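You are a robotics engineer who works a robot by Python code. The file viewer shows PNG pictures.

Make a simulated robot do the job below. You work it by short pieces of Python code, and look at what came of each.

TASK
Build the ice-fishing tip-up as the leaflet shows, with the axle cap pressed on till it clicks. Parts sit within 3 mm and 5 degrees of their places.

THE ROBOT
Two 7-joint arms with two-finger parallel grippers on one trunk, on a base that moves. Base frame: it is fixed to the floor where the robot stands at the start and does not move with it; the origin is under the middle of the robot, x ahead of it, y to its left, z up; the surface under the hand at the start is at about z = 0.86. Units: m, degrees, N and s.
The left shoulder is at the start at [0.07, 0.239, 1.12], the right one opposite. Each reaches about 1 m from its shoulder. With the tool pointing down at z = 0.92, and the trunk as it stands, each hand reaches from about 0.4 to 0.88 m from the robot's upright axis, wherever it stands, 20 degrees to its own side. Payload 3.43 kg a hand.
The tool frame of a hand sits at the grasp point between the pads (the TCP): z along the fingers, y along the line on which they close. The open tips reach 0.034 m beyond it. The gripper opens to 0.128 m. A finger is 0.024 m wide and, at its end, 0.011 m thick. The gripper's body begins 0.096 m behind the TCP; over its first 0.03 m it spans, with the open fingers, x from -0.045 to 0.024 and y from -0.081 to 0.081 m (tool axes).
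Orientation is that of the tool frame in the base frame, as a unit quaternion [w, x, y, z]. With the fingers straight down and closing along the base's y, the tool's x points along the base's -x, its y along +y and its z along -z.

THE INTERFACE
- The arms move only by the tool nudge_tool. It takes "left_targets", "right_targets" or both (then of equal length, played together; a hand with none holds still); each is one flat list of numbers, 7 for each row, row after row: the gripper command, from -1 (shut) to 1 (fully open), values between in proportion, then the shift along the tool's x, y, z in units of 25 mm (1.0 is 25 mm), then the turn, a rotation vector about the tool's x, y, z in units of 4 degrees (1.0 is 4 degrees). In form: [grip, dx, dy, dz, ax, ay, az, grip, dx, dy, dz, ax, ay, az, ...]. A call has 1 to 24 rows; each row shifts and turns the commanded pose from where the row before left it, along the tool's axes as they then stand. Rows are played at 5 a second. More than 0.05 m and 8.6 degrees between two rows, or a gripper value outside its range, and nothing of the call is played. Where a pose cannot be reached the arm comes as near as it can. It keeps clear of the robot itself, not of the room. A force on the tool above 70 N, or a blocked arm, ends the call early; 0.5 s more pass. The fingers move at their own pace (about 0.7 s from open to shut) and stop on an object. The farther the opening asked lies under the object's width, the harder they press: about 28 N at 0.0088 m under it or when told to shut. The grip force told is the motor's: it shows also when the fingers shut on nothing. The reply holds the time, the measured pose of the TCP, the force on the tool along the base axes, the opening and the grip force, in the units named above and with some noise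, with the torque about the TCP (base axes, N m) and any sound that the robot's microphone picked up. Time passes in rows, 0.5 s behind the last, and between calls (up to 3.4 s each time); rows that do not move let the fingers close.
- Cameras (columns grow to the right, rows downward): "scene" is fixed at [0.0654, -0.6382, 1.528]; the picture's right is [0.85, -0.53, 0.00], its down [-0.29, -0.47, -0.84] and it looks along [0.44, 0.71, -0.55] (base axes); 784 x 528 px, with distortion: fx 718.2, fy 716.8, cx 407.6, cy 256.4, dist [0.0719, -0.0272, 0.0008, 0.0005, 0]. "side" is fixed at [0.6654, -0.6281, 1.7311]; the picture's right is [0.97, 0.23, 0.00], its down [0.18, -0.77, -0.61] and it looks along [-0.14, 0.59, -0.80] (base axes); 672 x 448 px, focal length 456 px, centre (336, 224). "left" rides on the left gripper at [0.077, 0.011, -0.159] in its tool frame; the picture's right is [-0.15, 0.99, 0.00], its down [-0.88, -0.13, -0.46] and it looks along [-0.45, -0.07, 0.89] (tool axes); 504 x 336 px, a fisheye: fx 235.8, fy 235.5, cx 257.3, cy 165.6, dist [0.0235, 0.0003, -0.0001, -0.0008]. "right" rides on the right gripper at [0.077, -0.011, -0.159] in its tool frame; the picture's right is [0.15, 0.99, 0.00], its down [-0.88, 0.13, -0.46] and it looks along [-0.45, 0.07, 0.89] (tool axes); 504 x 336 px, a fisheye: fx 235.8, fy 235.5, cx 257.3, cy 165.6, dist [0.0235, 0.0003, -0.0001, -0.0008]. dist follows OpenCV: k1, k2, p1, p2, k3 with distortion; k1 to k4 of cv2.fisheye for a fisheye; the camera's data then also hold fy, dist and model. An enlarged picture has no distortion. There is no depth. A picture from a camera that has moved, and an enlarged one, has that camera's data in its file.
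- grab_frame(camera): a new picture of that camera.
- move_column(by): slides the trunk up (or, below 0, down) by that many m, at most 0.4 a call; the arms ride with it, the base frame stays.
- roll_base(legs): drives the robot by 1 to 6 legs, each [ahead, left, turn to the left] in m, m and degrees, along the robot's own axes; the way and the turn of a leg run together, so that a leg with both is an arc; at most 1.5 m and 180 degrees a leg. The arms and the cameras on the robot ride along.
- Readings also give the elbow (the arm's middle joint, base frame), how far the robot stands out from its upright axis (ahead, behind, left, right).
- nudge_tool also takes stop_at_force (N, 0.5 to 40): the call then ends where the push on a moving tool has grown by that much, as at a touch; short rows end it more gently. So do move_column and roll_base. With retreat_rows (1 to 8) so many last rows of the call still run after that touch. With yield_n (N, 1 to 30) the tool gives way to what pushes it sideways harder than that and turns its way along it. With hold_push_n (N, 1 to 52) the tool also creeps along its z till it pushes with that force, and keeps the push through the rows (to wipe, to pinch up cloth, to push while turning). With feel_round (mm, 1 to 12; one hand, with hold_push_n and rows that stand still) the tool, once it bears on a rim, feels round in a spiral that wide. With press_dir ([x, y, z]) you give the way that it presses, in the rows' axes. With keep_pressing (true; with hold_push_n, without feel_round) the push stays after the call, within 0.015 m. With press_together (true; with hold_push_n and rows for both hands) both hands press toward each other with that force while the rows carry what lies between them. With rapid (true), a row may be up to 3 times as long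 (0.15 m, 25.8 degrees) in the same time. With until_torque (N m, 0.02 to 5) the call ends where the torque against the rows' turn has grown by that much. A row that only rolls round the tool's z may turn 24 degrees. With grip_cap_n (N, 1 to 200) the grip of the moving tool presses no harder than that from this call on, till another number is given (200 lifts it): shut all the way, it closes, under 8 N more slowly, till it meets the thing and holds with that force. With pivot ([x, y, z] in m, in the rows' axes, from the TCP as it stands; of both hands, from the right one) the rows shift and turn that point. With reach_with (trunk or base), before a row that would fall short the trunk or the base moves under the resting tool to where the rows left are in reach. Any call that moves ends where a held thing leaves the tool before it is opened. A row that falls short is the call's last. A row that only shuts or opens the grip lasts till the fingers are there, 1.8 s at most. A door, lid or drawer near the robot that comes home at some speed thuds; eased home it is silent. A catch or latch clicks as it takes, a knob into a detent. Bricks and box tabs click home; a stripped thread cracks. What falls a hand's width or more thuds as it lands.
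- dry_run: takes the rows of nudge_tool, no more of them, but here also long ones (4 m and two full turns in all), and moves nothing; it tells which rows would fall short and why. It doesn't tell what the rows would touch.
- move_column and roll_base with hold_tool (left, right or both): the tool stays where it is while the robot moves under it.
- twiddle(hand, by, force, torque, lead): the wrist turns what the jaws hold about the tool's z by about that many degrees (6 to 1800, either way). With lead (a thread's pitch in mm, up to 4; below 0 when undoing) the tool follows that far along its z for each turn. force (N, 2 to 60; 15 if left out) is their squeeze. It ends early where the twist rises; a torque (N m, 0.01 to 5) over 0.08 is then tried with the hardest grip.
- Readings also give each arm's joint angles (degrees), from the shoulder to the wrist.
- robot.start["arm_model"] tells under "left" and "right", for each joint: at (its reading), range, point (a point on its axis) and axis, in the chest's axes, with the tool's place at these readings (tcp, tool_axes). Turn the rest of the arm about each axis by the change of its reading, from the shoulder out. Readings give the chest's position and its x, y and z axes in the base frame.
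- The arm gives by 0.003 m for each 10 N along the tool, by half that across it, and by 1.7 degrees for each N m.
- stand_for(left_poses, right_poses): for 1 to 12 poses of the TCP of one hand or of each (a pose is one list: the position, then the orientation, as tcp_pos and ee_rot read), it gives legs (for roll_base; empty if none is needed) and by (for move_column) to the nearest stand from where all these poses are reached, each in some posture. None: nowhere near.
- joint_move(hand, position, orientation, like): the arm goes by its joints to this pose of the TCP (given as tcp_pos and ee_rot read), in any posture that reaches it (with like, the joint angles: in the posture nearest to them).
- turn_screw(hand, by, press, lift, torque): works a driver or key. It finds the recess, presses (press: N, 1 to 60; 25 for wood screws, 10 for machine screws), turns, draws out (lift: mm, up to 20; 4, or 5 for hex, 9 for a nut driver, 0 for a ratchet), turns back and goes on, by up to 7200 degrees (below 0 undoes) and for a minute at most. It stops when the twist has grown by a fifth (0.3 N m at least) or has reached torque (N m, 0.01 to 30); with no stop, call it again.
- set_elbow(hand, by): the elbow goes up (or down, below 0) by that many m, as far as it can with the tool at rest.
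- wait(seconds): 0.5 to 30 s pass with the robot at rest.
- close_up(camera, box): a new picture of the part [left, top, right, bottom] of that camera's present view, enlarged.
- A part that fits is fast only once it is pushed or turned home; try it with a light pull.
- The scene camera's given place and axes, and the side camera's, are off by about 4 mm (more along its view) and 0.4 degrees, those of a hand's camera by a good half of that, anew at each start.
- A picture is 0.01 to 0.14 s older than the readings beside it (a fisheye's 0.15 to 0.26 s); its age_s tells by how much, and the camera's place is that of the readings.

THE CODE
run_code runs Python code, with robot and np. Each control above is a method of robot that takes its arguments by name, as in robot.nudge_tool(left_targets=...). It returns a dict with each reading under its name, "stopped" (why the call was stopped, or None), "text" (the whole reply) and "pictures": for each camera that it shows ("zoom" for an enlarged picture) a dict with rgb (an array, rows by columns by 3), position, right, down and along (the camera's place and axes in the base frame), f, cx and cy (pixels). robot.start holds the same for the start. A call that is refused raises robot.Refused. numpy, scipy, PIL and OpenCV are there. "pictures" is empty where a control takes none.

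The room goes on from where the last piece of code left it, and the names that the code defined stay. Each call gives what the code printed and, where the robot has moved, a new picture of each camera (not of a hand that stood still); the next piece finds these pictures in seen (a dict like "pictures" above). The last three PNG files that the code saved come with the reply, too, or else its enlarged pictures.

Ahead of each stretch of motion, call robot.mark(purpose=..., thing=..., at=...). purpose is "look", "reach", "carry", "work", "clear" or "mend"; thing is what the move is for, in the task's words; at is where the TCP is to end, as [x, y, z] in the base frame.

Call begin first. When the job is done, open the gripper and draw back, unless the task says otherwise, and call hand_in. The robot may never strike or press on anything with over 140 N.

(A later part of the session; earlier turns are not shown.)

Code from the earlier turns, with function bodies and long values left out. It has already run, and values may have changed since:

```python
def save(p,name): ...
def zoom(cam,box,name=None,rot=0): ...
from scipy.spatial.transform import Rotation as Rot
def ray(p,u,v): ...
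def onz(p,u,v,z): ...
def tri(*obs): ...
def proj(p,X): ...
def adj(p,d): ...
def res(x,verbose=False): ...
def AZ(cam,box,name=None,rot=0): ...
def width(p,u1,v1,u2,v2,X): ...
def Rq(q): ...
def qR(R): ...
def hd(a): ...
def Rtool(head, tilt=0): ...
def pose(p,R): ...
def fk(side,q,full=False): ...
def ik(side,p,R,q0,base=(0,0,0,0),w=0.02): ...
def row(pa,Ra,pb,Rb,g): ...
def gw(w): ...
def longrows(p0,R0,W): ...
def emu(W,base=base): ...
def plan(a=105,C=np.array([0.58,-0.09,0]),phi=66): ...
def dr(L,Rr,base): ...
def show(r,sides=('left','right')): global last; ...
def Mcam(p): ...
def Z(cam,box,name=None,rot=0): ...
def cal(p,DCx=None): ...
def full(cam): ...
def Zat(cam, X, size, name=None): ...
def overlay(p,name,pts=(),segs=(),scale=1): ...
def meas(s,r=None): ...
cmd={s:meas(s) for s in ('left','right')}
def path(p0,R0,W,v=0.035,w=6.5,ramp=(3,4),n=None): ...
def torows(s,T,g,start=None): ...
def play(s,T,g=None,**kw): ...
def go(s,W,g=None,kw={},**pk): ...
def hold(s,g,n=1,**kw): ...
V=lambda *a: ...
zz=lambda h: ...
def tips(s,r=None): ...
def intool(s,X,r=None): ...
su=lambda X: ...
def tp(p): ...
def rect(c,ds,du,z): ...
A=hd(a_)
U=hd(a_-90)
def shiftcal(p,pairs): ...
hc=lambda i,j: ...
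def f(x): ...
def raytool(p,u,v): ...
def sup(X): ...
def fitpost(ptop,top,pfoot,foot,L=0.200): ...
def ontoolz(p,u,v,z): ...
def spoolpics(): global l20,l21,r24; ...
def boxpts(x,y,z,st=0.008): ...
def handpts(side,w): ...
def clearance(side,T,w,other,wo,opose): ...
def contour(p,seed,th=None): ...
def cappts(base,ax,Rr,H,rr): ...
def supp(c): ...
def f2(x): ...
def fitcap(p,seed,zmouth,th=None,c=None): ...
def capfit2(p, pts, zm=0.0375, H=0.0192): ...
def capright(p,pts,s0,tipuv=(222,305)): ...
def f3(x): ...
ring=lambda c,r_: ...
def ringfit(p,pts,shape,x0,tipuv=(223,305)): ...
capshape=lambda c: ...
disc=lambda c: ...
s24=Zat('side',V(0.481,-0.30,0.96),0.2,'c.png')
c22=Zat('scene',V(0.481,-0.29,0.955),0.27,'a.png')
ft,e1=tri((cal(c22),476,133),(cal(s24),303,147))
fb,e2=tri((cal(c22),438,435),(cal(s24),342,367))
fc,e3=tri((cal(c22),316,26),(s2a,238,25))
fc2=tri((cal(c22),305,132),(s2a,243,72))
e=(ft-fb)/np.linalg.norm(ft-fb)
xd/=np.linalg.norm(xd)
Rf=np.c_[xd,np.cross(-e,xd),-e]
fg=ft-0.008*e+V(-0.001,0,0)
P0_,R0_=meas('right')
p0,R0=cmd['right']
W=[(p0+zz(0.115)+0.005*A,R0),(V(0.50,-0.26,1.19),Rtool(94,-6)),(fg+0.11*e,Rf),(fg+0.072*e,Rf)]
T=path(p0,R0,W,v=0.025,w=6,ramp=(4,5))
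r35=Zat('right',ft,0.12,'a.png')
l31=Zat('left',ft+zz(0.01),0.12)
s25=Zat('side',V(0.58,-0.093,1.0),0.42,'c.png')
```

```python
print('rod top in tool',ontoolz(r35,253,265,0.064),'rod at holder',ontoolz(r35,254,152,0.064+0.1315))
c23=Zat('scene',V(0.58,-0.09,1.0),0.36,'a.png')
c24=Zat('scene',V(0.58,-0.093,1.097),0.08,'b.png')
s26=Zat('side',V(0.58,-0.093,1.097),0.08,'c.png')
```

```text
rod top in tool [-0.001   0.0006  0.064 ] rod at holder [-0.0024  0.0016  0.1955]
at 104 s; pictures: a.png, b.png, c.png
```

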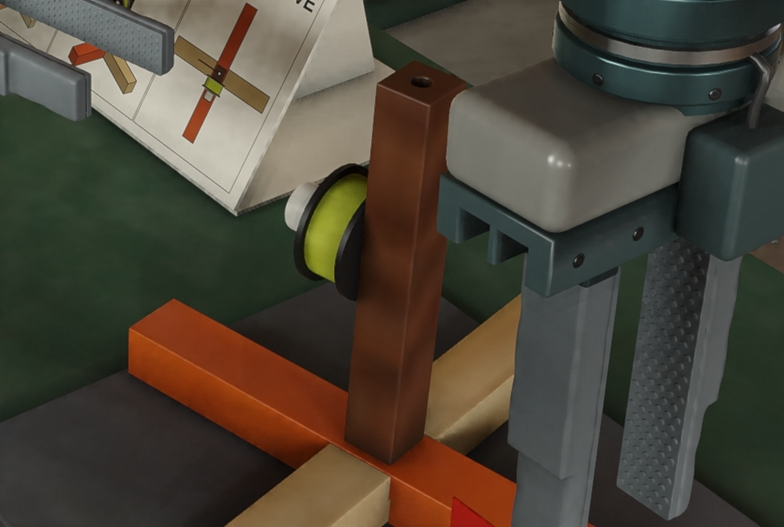

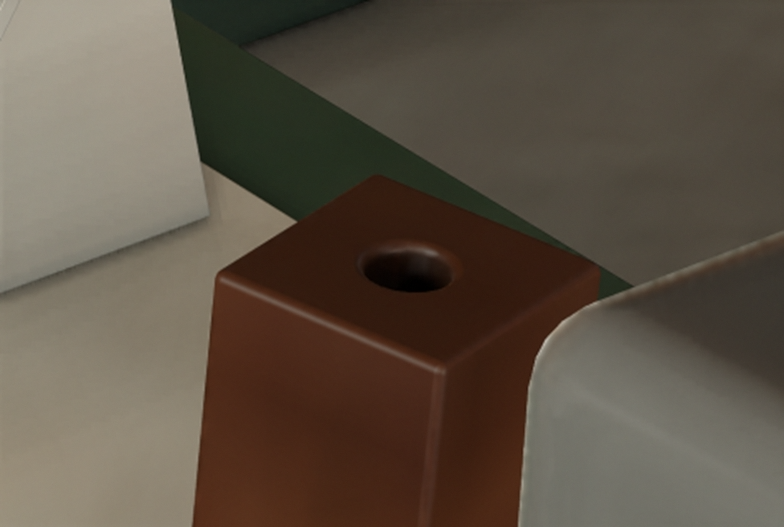

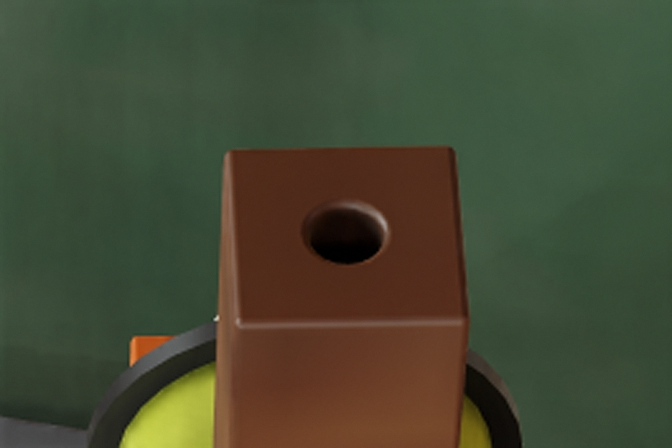

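```python
hole,eh=tri((cal(c24),408,267),(cal(s26),346,232));print('hole',hole,eh)
qc=cal(c23);foot=(onz(qc,344,438,0.897)+onz(qc,424,436,0.897))/2;print('foot',foot,'lean mm',sup(hole-foot))
q=cal(s25);E=[onz(q,u,v,0.897) for u,v in [(182,297),(182,339),(548,289),(555,333)]];print('pale heading',np.degrees(np.arctan2(*((E[2]+E[3]-E[0]-E[1])[1::-1]))))
p0,R0=cmd['right'];tgt=p0+R0@V(-0.001,0.0007,0.073)
robot.mark(purpose='reach',thing='flag',at=list(tgt))
r=go('right',[(tgt,Rf)],v=0.012,ramp=(2,3))
r36=Z('right',[215,50,305,180],'a.png')
```

```text
hole [ 0.5807 -0.093   1.0975] [0.3 0.3]
foot [ 0.5826 -0.0911  0.897 ] lean mm [ -1.3174  -2.3647 200.5049]
pale heading 14.714529516225378
stopped: None
right p [ 0.481  -0.3137  1.0219] z [-0.0048 -0.0566 -0.9984] x [-0.0312  0.9979 -0.0564] w 0.0399 gf 0.0 F [1.0, -0.7, -0.5] T [0.03, 0.01, 0.0] q [134.6, 61.2, -118.0, 132.8, -67.4, 88.7, -11.3] el [0.3891, -0.6304, 1.2729]
   err mm [-0.3971 -0.9122 -1.4197] deg [ 0.2   0.3  -0.08] rows 9
    ["right joints allow a turn about the tool's z of: [190.0, -160.0]"]
at 106 s; pictures: scene, right, side, a.png
```

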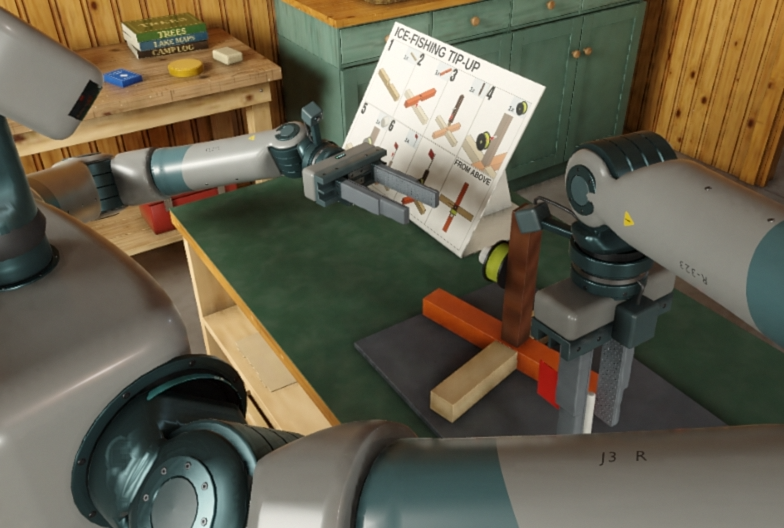

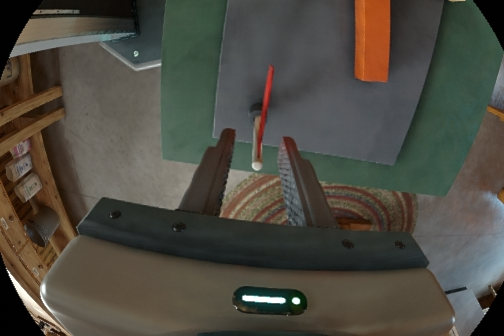

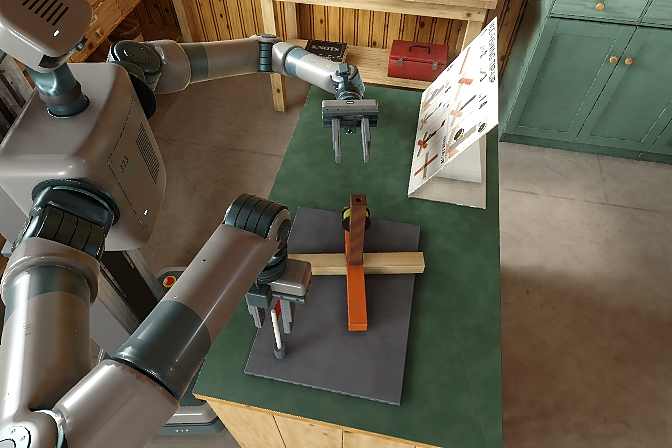

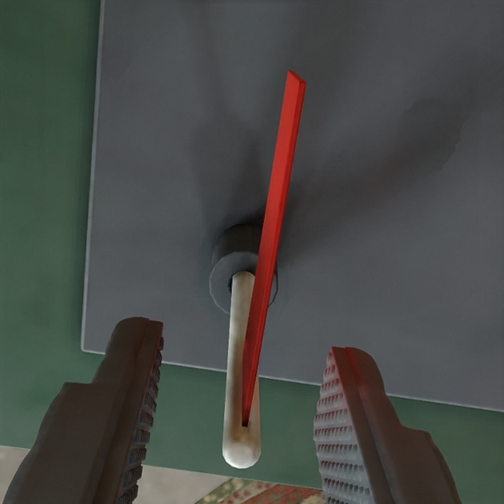

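```python
r=hold('right',-1)
r37=Z('right',[215,50,305,180],'a.png')
s27=Zat('side',V(0.481,-0.315,0.96),0.2,'b.png')
print('before: top',ontoolz(r36,241,455,-0.010),'holder',ontoolz(r36,243,282,0.1215),'cloth',ontoolz(r36,302,82,-0.006))
```

```text
stopped: None
right p [ 0.4796 -0.3134  1.0231] z [ 0.0037 -0.0593 -0.9982] x [-0.031   0.9978 -0.0594] w 0.0068 gf 28.1 F [-0.3, -0.6, 0.1] T [0.01, -0.04, 0.04] q [134.6, 61.0, -118.0, 133.0, -67.8, 88.7, -10.9] el [0.3934, -0.6248, 1.274]
   err mm [-1.7971 -0.6122 -0.2197] deg [ 0.05 -0.19 -0.06] rows 1
    ["right joints allow a turn about the tool's z of: [190.0, -160.0]"]
before: top [ 0.0008 -0.0002 -0.01  ] holder [-0.0004  0.0008  0.1215] cloth [ 0.0702 -0.0001 -0.006 ]
at 107 s; pictures: scene, right, side, a.png, b.png
```

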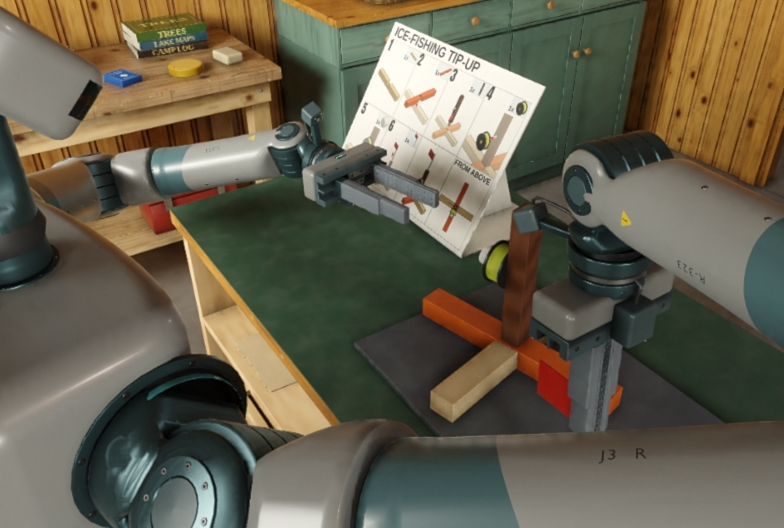

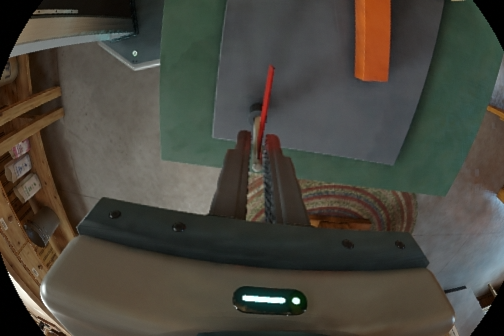

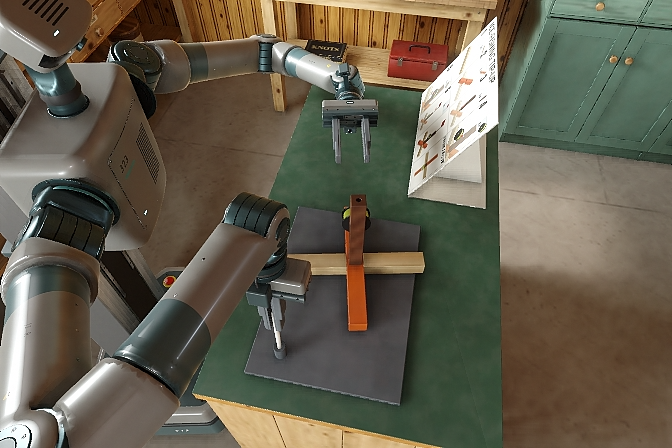

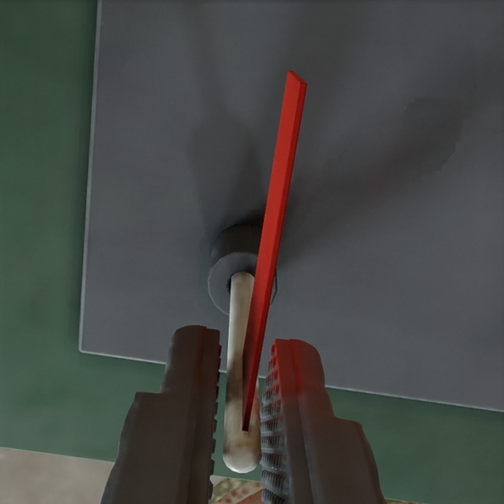

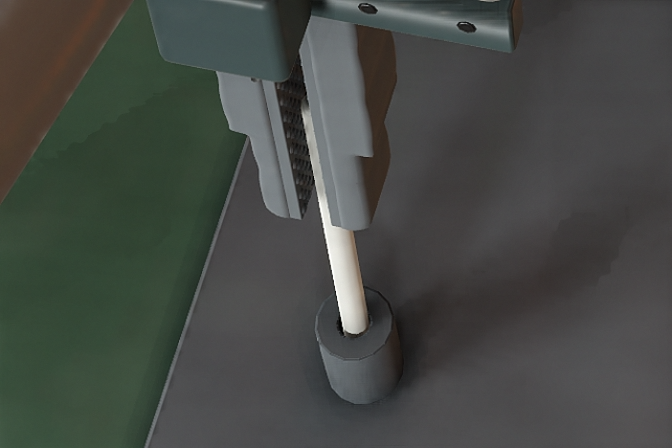

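```python
print('top',ontoolz(r37,241,460,-0.009),'holder',ontoolz(r37,242,283,0.1225),'cloth',ontoolz(r37,303,83,-0.005))
cmd['right']=((meas('right')[0]+tp(r37)[0])/2,cmd['right'][1]);p0,R0=cmd['right']
Ri=Rtool(14.7);ip=hole+V(-0.001,-0.001,0.156+0.018)
T1=path(p0,R0,[(p0+0.04*e,R0)],v=0.012,ramp=(3,0))
T2=path(*T1[-1],[(p0+0.16*e,R0),(V(0.52,-0.22,1.305),Rtool(50)),(ip+zz(0.035),Ri),(ip,Ri)],v=0.028,w=7,ramp=(1.2,4))
T=T1+T2
for p,R in T: print(p,sup(p+0.156*R[:,2]-hole).round())
print(len(T),robot.dry_run(right_targets=sum(torows('right',T[1::2]+[T[-1],(ip-zz(0.06),Ri)],-1),[]))['text'])
```

```text
top [-0.0008  0.     -0.009 ] holder [-0.001   0.0006  0.1225] cloth [ 0.07    0.0001 -0.005 ]
[ 0.4806 -0.3132  1.0245] [-197. -155. -229.]
[ 0.4806 -0.3128  1.0302] [-196. -155. -223.]
[ 0.4806 -0.3122  1.0397] [-196. -155. -214.]
[ 0.4806 -0.3116  1.0511] [-195. -154. -202.]
[ 0.4805 -0.3109  1.0625] [-195. -154. -191.]
[ 0.4806 -0.3101  1.0735] [-194. -154. -180.]
[ 0.481  -0.3076  1.0997] [-191. -153. -153.]
[ 0.4821 -0.304   1.1258] [-188. -151. -127.]
[ 0.4839 -0.299   1.1517] [-183. -148. -102.]
[ 0.4865 -0.2923  1.1771] [-177. -144.  -76.]
[ 0.4902 -0.2837  1.2018] [-168. -138.  -52.]
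[ 0.4951 -0.2729  1.2253] [-158. -131.  -28.]
[ 0.5012 -0.2599  1.2465] [-145. -121.   -7.]
[ 0.5078 -0.2458  1.2641] [-132. -111.   11.]
[ 0.5152 -0.2302  1.2789] [-118.  -99.   25.]
[ 0.5233 -0.213   1.2908] [-103.  -86.   37.]
[ 0.5323 -0.194   1.2995] [-86. -73.  46.]
[ 0.5422 -0.1731  1.3045] [-68. -58.  51.]
[ 0.5531 -0.1501  1.3057] [-48. -41.  52.]
[ 0.5643 -0.1265  1.3033] [-28. -24.  50.]
[ 0.5736 -0.1069  1.2959] [-12. -10.  42.]
[ 0.5785 -0.0966  1.2843] [-3. -3. 31.]
[ 0.5796 -0.0941  1.2748] [-1. -1. 21.]
[ 0.5797 -0.094   1.2715] [-1. -1. 18.]
24 every row is in reach
at 107 s; pictures: scene, side
```

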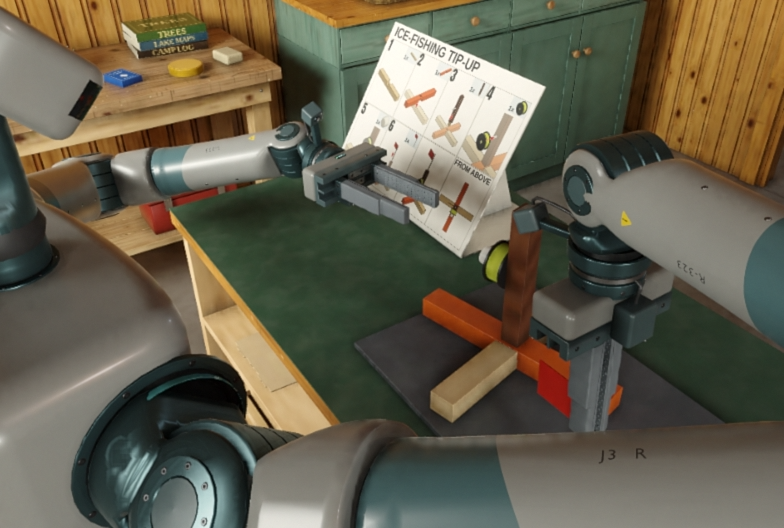

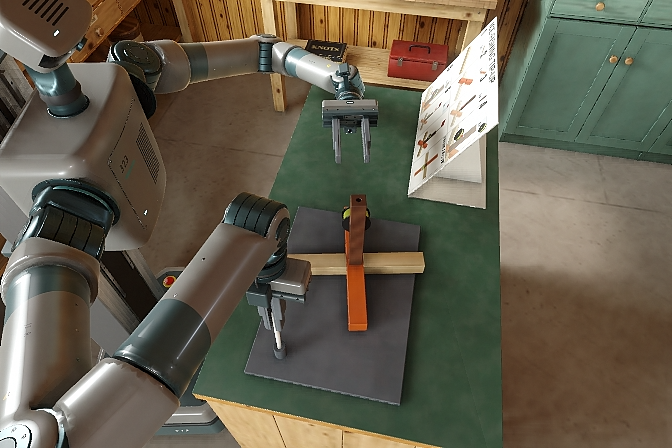

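```python
robot.mark(purpose='carry',thing='flag',at=list(ip-zz(0.05)))
r=play('right',T)
l32=Zat('left',hole+zz(0.02),0.09,'a.png')
r38=Z('right',[225,50,305,180],'b.png')
c25=Zat('scene',hole+zz(0.02),0.12,'c.png')
```

```text
stopped: None
right p [ 0.5812 -0.0957  1.2715] z [-0.0042  0.0015 -1.    ] x [ 0.9692  0.2462 -0.0037] w 0.0068 gf 28.1 F [0.2, 0.5, 0.0] T [0.04, 0.02, -0.02] q [146.9, 19.5, -123.9, 78.7, -37.6, 94.6, 45.4] el [0.394, -0.3721, 1.4607]
   err mm [ 1.5122 -1.7159 -0.0049] deg [ 0.08  0.24 -0.45] rows 24
    ["right joints allow a turn about the tool's z of: [140.0, -230.0]"]
at 113 s; pictures: scene, right, left, side, a.png, b.png, c.png
```

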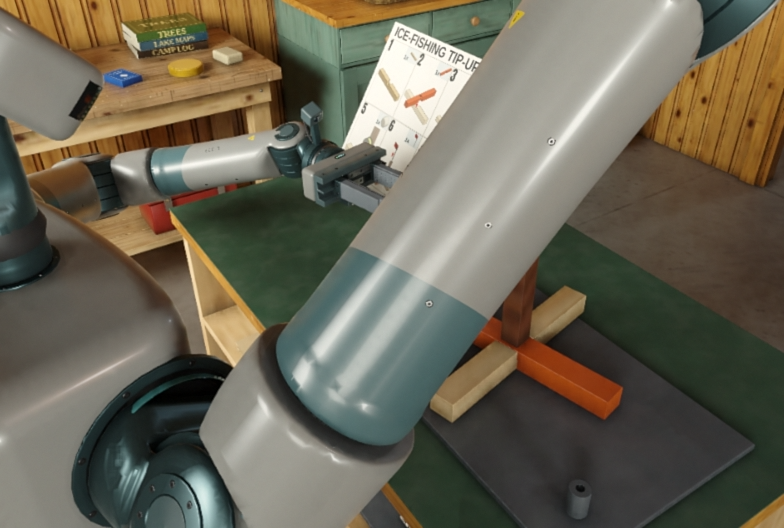

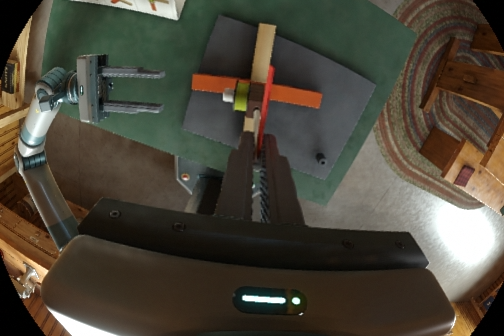

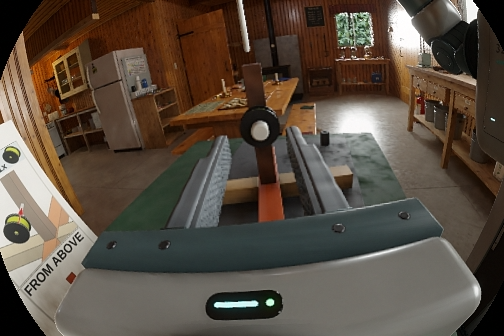

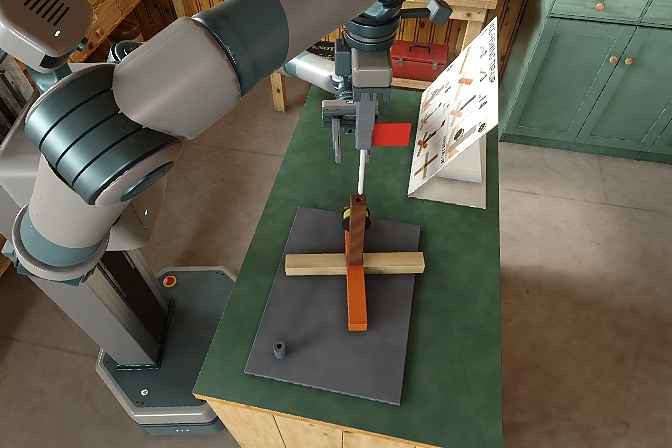

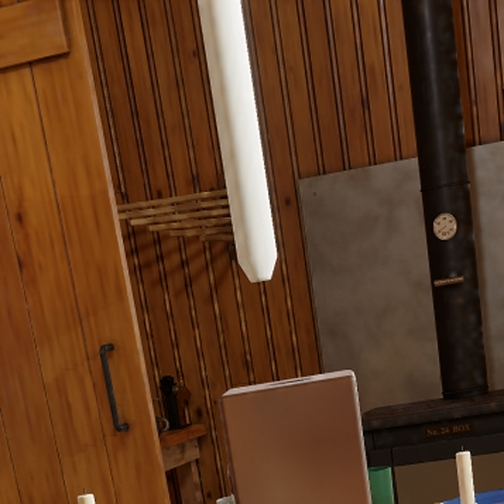

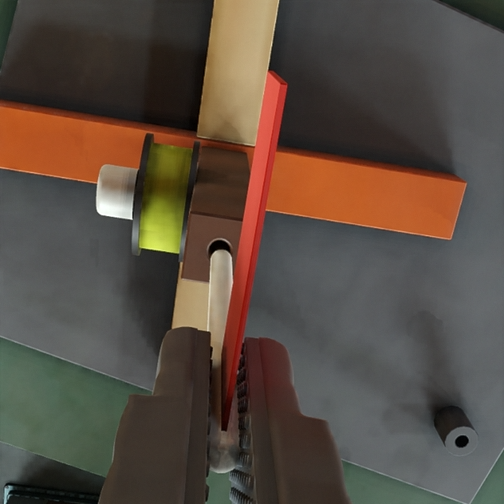

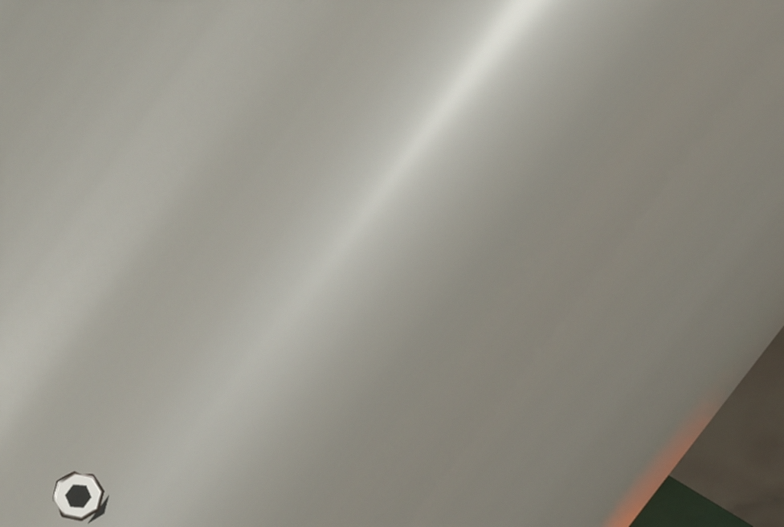

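```python
s28=Zat('side',hole+zz(0.02),0.08,'a.png')
r39=Z('right',[240,90,280,130],'b.png')
```

```text
at 113 s; pictures: a.png, b.png
```

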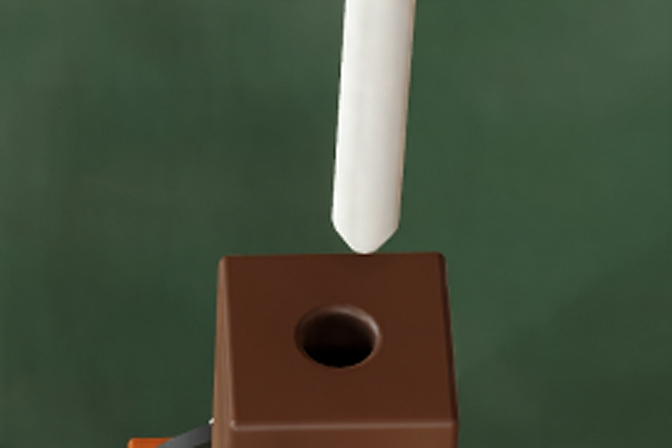

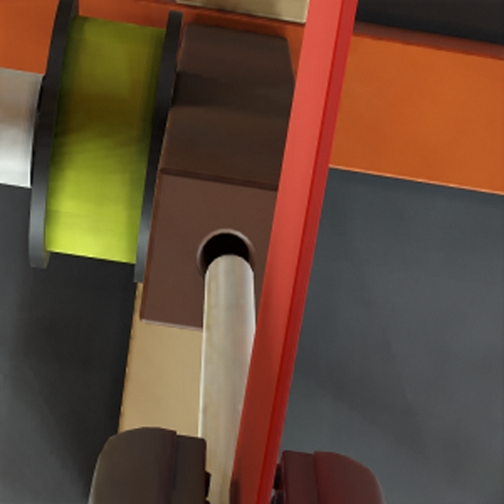

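```python
ql=shiftcal(l32,[(hole,(289,380))]);qs=shiftcal(s28,[(hole,(338,336))]);qr=shiftcal(r39,[(hole,(226,258))])
X,er=tri((ql,257.5,259),(qs,365,222),(qr,229,279));print('shoulder',sup(X-hole),er)
X2,er=tri((ql,260,281),(qs,364,244));print('tip',sup(X2-hole),er)
X3,er=tri((ql,219,0),(qs,380,-30));
def lean(q,uv1,uv2,X):
    o,d=ray(q,*uv1);k=((X-o)@A)/(d@A);P1=o+k*d;o,d=ray(q,*uv2);k=((X-o)@A)/(d@A);P2=o+k*d;return np.degrees(np.arctan2((P2-P1)@U,(P2-P1)[2]))
print('rod lean toward U',lean(ql,(257.5,259),(219.5,0),X))
print('cloth',ontoolz(r38,283,83,-0.005),ontoolz(r38,224,460,-0.009))
```

```text
shift px [12.9 -2.8] resid [[0.0, -0.0]]
  shift px [-0.6 -2.6] resid [[0.0, 0.0]]
  shift px [16.3 13.9] resid [[0.0, 0.0]]
shoulder [-0.8572  2.3422 22.7376] [0.5 0.5 0.5]
tip [-1.6789  2.62   18.9889] [0.4 0.4]
rod lean toward U -0.33820882212629233
cloth [ 0.07    0.0001 -0.005 ] [-0.0007  0.0006 -0.009 ]
at 113 s; pictures: none, as the robot has not moved
```

```python
p0,R0=cmd['right'];R1=Rot.from_euler('z',0.4,degrees=True).as_matrix()@R0
p1=p0+0.0010*A-0.0024*U;z0=meas('right')[0]
T=path(p0,R0,[(p1-zz(0.008),R1)],v=0.004,ramp=(0,0))
T+=path(*T[-1],[(p1-zz(0.064),R1)],v=0.004,ramp=(0,0))
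robot.mark(purpose='carry',thing='flag',at=list(p1-zz(0.049)))
r=play('right',T,stop_at_force=5);print(sup(meas('right')[0]-z0))
l33=Zat('left',hole+zz(0.0),0.12,'a.png')
r40=Z('right',[225,50,305,180],'b.png')
s29=Zat('side',hole+zz(0.0),0.2,'c.png')
```

```text
stopped: stopped in row 18 (right hand): the force on the tool changed by as much as was asked; the commanded pose now lies on the row's line, as far along as the tool got
right p [ 0.5786 -0.0941  1.2181] z [-0.0062  0.0012 -1.    ] x [ 0.9672  0.2538 -0.0057] w 0.0068 gf 27.6 F [-0.2, 0.4, 0.6] T [0.01, -0.02, -0.01] q [143.7, 22.4, -122.4, 87.0, -41.4, 88.9, 49.7] el [0.4125, -0.3921, 1.4378]
   err mm [ 1.4871 -0.4764 10.5951] deg [ 0.07  0.36 -0.4 ] rows 18
    ["right joints allow a turn about the tool's z of: [140.0, -240.0]", "stopped in row 18 (right hand): the force on the tool changed by as much as was asked; the commanded pose now lies on the row's line, as far along as the tool got"]
[  2.2056  -2.1108 -53.4   ]
at 117 s; pictures: scene, right, left, side, a.png, b.png, c.png
```

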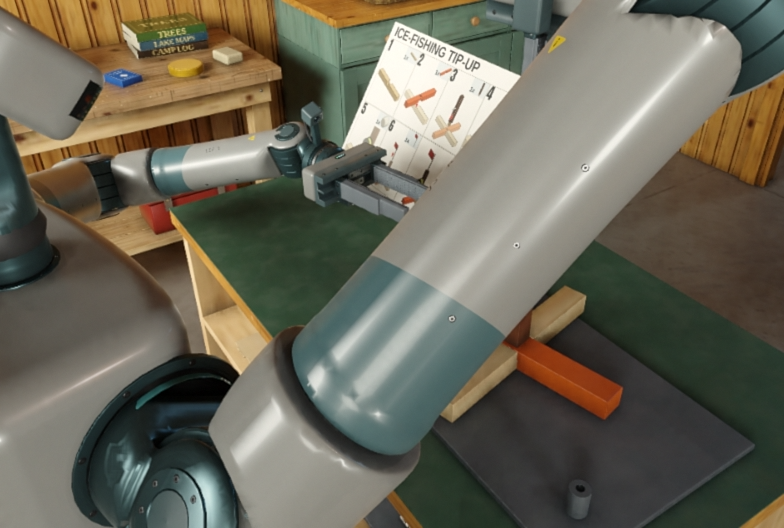

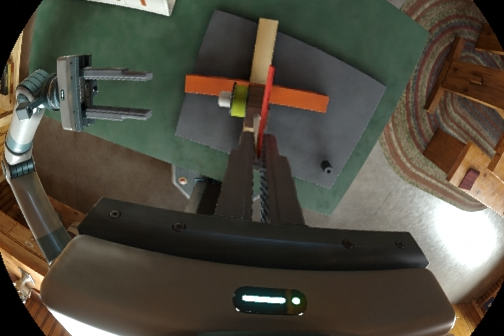

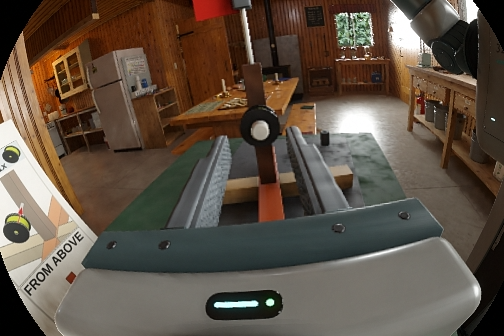

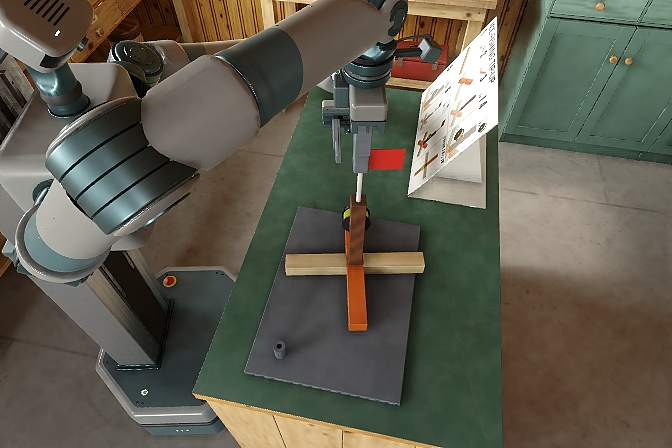

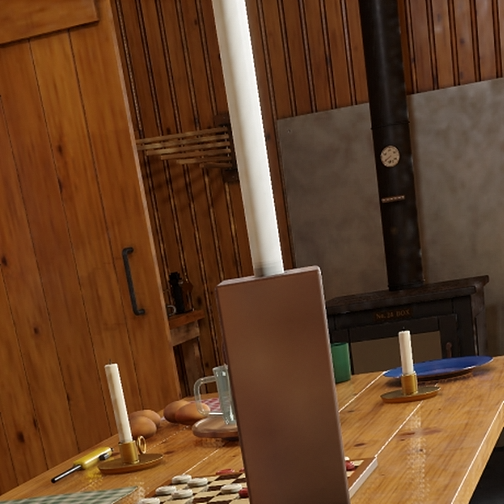

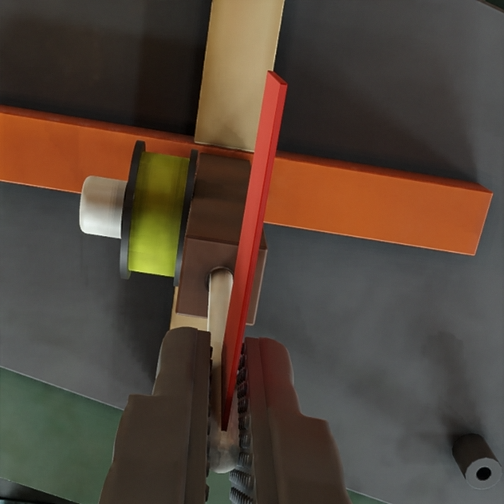

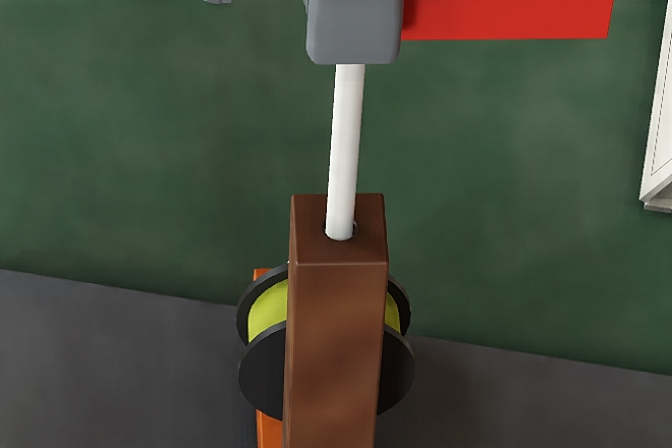

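```python
p0,R0=cmd['right'];z1=p0.copy()
robot.mark(purpose='work',thing='flag',at=list(p0-zz(0.001)))
r=play('right',path(p0,R0,[(p0-zz(0.006),R0)],v=0.0015,ramp=(0,0)),stop_at_force=10);print(sup(meas('right')[0]-z1))
r41=Z('right',[225,50,305,180],'b.png')
l34=Zat('left',hole+zz(0.05),0.2,'a.png')
```

```text
stopped: stopped in row 5 (right hand): the force on the tool changed by as much as was asked; the commanded pose now lies on the row's line, as far along as the tool got
right p [ 0.5774 -0.0948  1.2176] z [ 0.002   0.0003 -1.    ] x [0.9672 0.2538 0.002 ] w 0.0068 gf 27.9 F [0.6, -0.1, 2.1] T [-0.01, -0.02, -0.03] q [143.9, 22.5, -122.3, 87.7, -41.8, 88.5, 50.1] el [0.409, -0.391, 1.4399]
   err mm [-1.2 -0.7  5.5] deg [-0.05 -0.47 -0.  ] rows 5
    ["right joints allow a turn about the tool's z of: [140.0, -240.0]", "stopped in row 5 (right hand): the force on the tool changed by as much as was asked; the commanded pose now lies on the row's line, as far along as the tool got"]
[-0.3737 -1.338  -0.5   ]
at 119 s; pictures: scene, side, b.png, a.png
```

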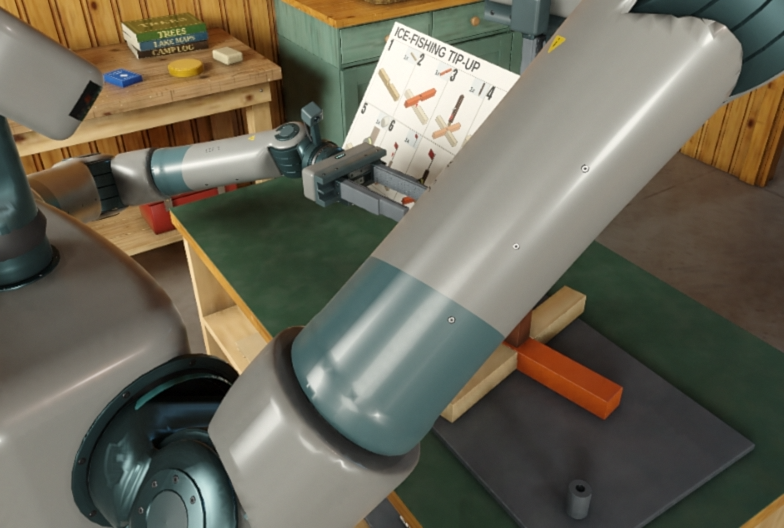

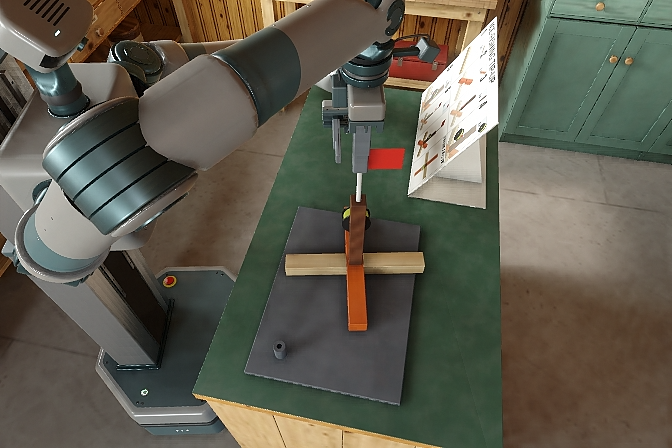

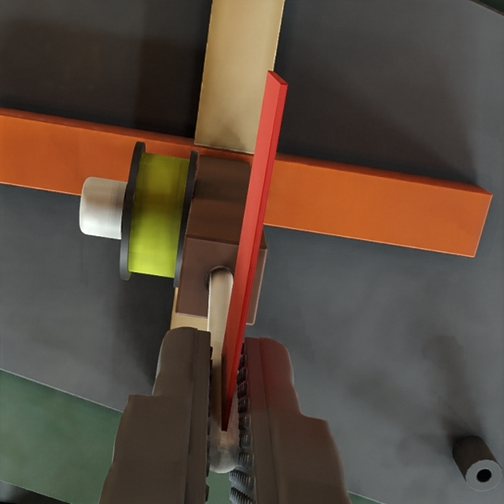

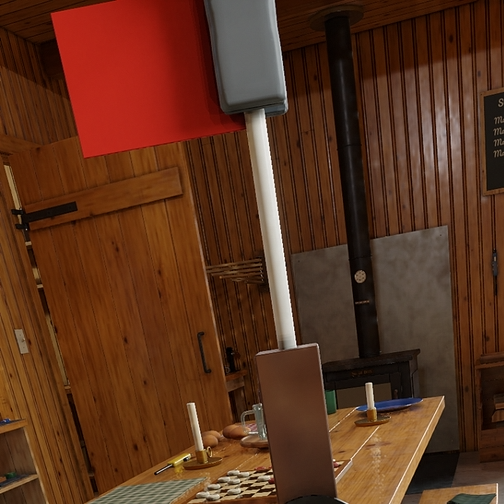

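```python
rrest=V(0.46,-0.27,1.26)
robot.mark(purpose='clear',thing='flag',at=list(rrest))
r=hold('right',gw(0.06))
r42=Z('right',[225,50,305,180],'b.png')
l35=Zat('left',hole+zz(0.05),0.2,'a.png')
s30=Zat('side',hole+zz(0.08)+0.02*U,0.2,'c.png')
```

```text
stopped: None
right p [ 0.5776 -0.0949  1.2171] z [ 0.  0. -1.] x [0.9672 0.2538 0.    ] w 0.0601 gf 0.1 F [0.1, -0.1, 0.1] T [0.0, -0.03, 0.01] q [143.8, 22.5, -122.3, 87.6, -41.8, 88.5, 50.1] el [0.4097, -0.3943, 1.4349]
   err mm [ 0.2 -0.1 -0.5] deg [-0.01  0.11  0.  ] rows 1
    ["right joints allow a turn about the tool's z of: [140.0, -240.0]"]
at 119 s; pictures: scene, right, left, side, b.png, a.png, c.png
```

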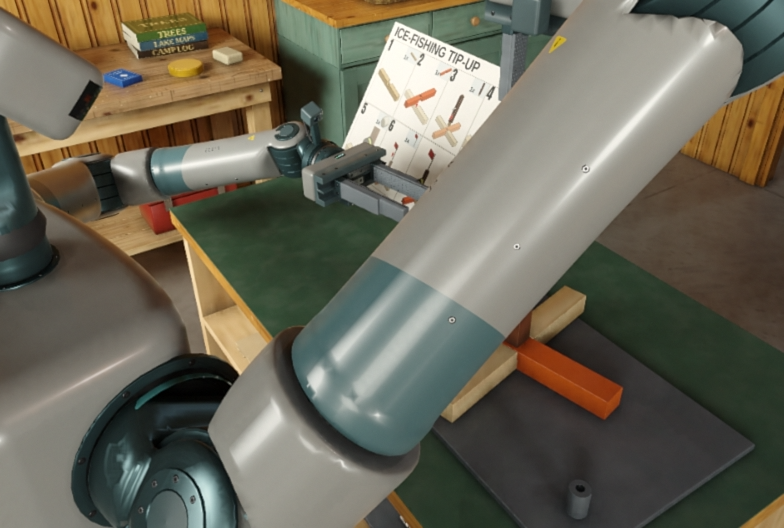

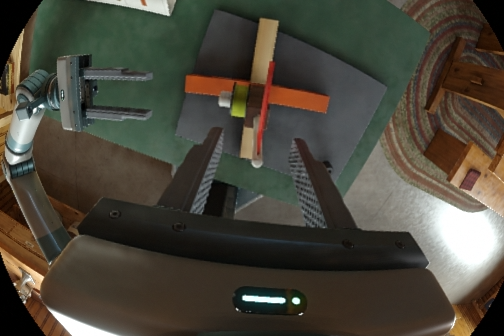

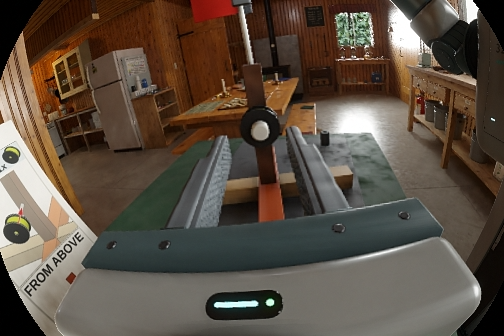

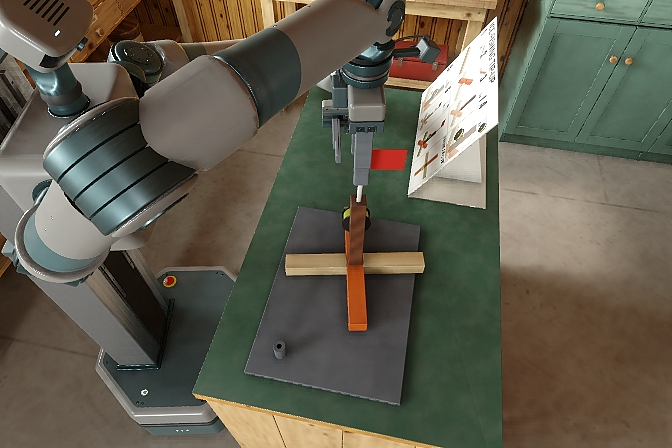

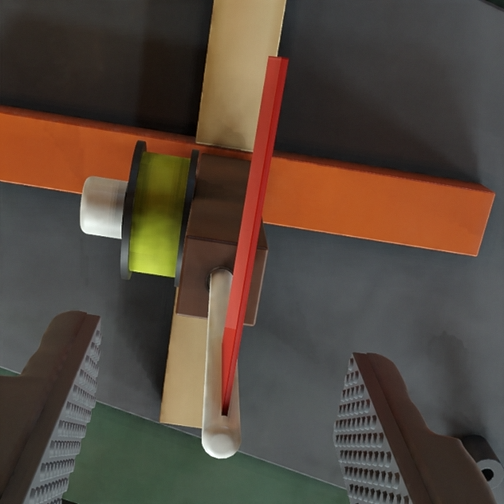

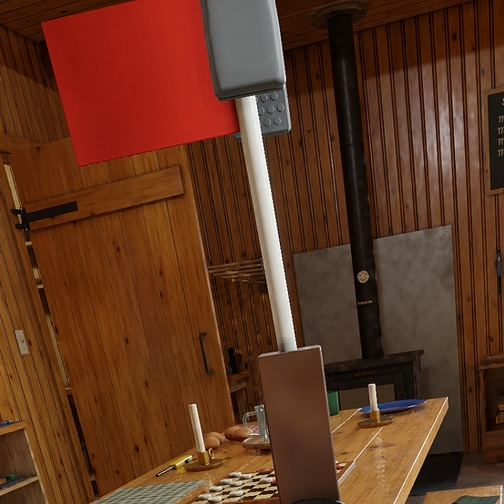

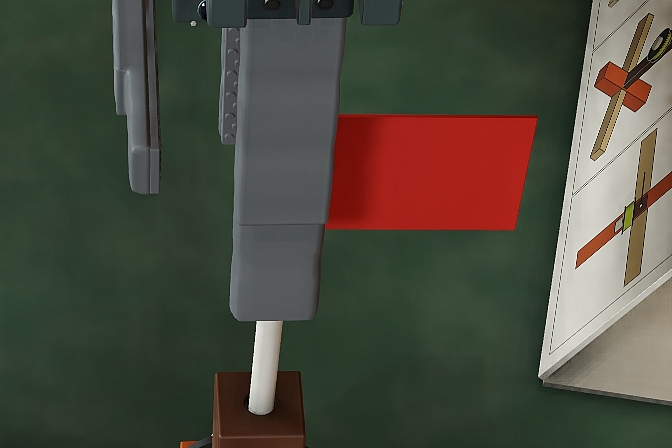

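```python
P,R=tp(r42);a1=P+R@ontoolz(r42,221,445,-0.0095);a2=P+R@ontoolz(r42,284,59,-0.004);print('cloth heading',np.degrees(np.arctan2(*((a2-a1)[1::-1]))))
p0,R0=cmd['right']
T=path(p0,R0,[(p0-0.075*U+zz(0.05),R0),(rrest,R0)],v=0.025,ramp=(4,4))
print(robot.dry_run(right_targets=sum(torows('right',T,0),[]))['text'])
r=play('right',T)
c26=Zat('scene',V(0.585,-0.09,1.03),0.62,'a.png')
s31=Zat('side',V(0.585,-0.09,1.02),0.55,'b.png')
l36=Zat('left',V(0.58,-0.09,1.06),0.36,'c.png')
```

```text
cloth heading 14.567118630215285
every row is in reach
stopped: None
right p [ 0.4614 -0.2685  1.2598] z [ 0.  0. -1.] x [0.9672 0.2538 0.    ] w 0.0601 gf 0.1 F [0.4, 0.2, 0.0] T [-0.04, 0.02, -0.02] q [156.9, 47.0, -115.7, 109.1, -41.5, 101.7, 57.1] el [0.3368, -0.5735, 1.402]
   err mm [ 1.4  1.5 -0.2] deg [-0.01  0.11  0.  ] rows 14
    ["right joints allow a turn about the tool's z of: [120.0, -240.0]"]
at 123 s; pictures: scene, right, side, a.png, b.png, c.png
```

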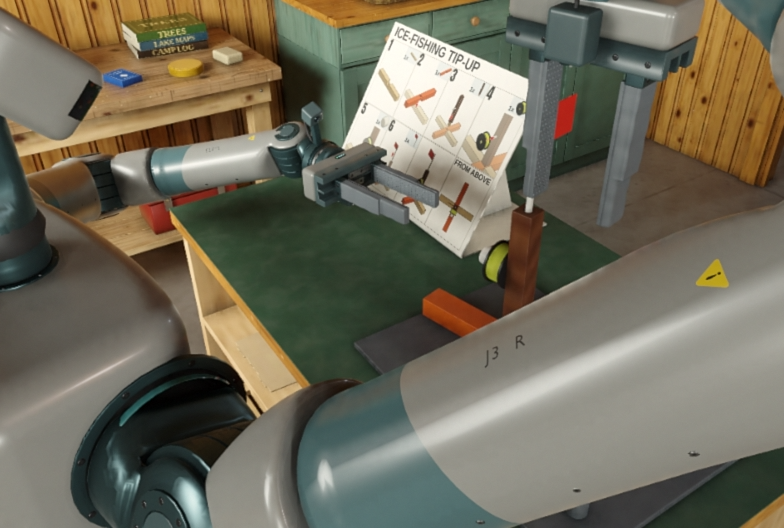

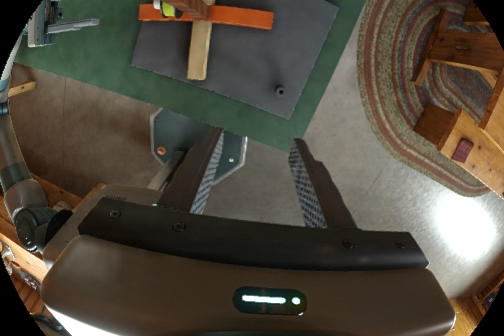

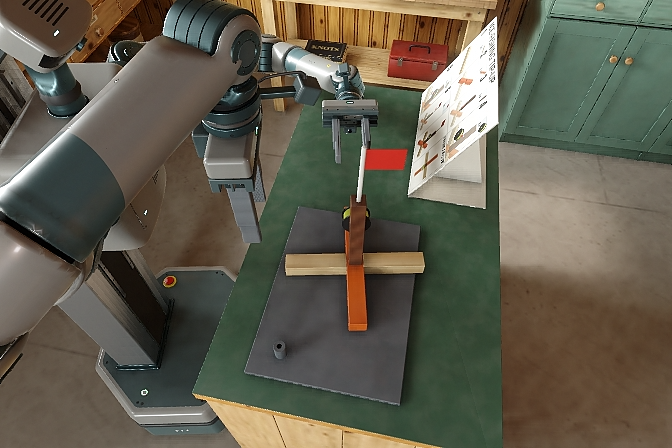

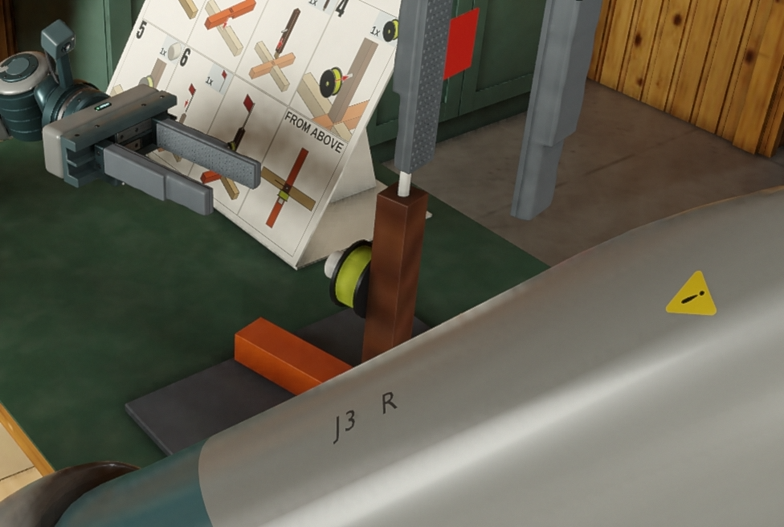

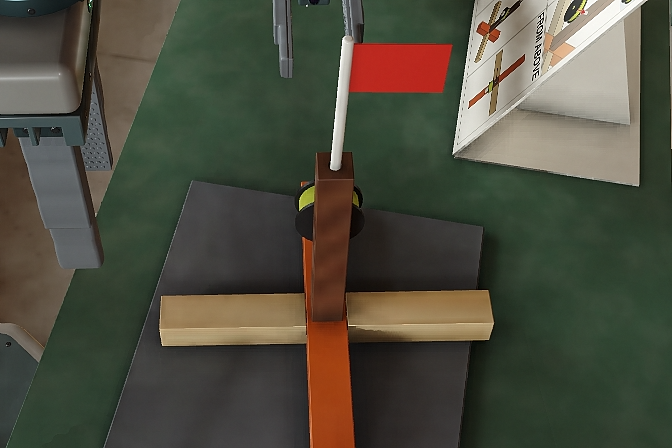

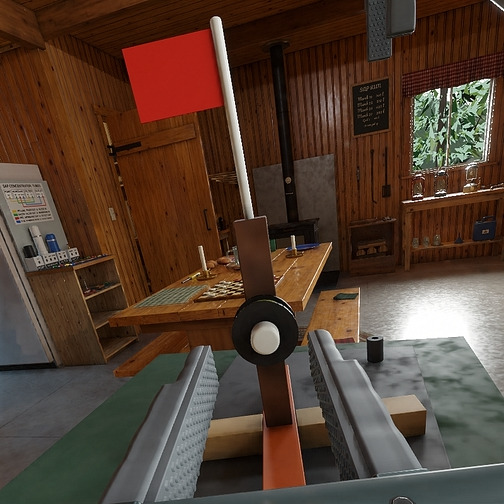

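```python
s32=Zat('side',V(0.58,-0.093,0.90),0.10,'a.png')
c27=Zat('scene',V(0.572,-0.06,1.007),0.10,'b.png')
ql=shiftcal(l36,[(hole,(250,219))]);qs=shiftcal(s31,[(hole,(335,165))])
X,er=tri((ql,216,18),(qs,347,39));print('flag top vs hole',sup(X-hole),er)
q=cal(s31);E=np.array([onz(q,u,v,0.897) for u,v in [(161,296),(160,326),(489,290),(494,320)]]);cc=E.mean(0);print('cross centre',cc,'post top vs cross',sup(hole-cc),'flag top vs cross',sup(X-cc))
print('holder',onz(cal(full('side')),279,345,0.901))
```

```text
shift px [ 1.5 -0.4] resid [[0.0, -0.0]]
  shift px [-0.2 -0.7] resid [[0.0, 0.0]]
flag top vs hole [ -1.6065   2.857  131.0657] [0.3 0.3]
cross centre [ 0.5806 -0.0916  0.897 ] post top vs cross [ -1.354   -0.2189 200.5049] flag top vs cross [ -2.9604   2.6381 331.5706]
holder [ 0.4801 -0.3171  0.901 ]
at 123 s; pictures: a.png, b.png
```

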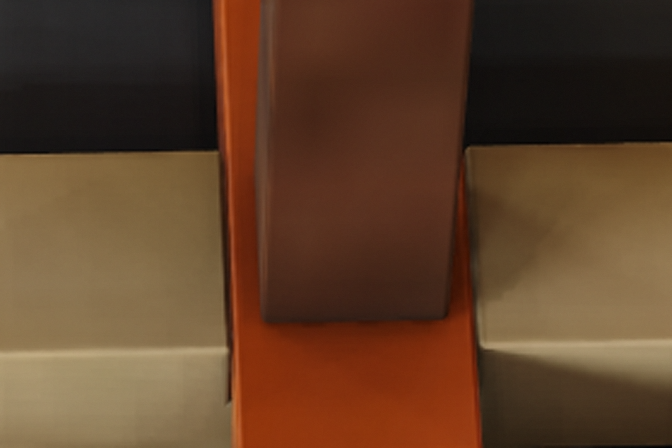

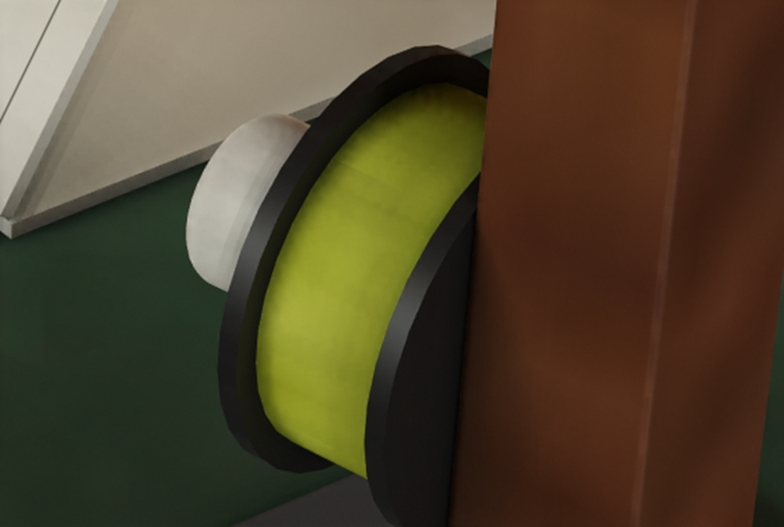

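Request:
hand_in()

```text
Handed in.
```

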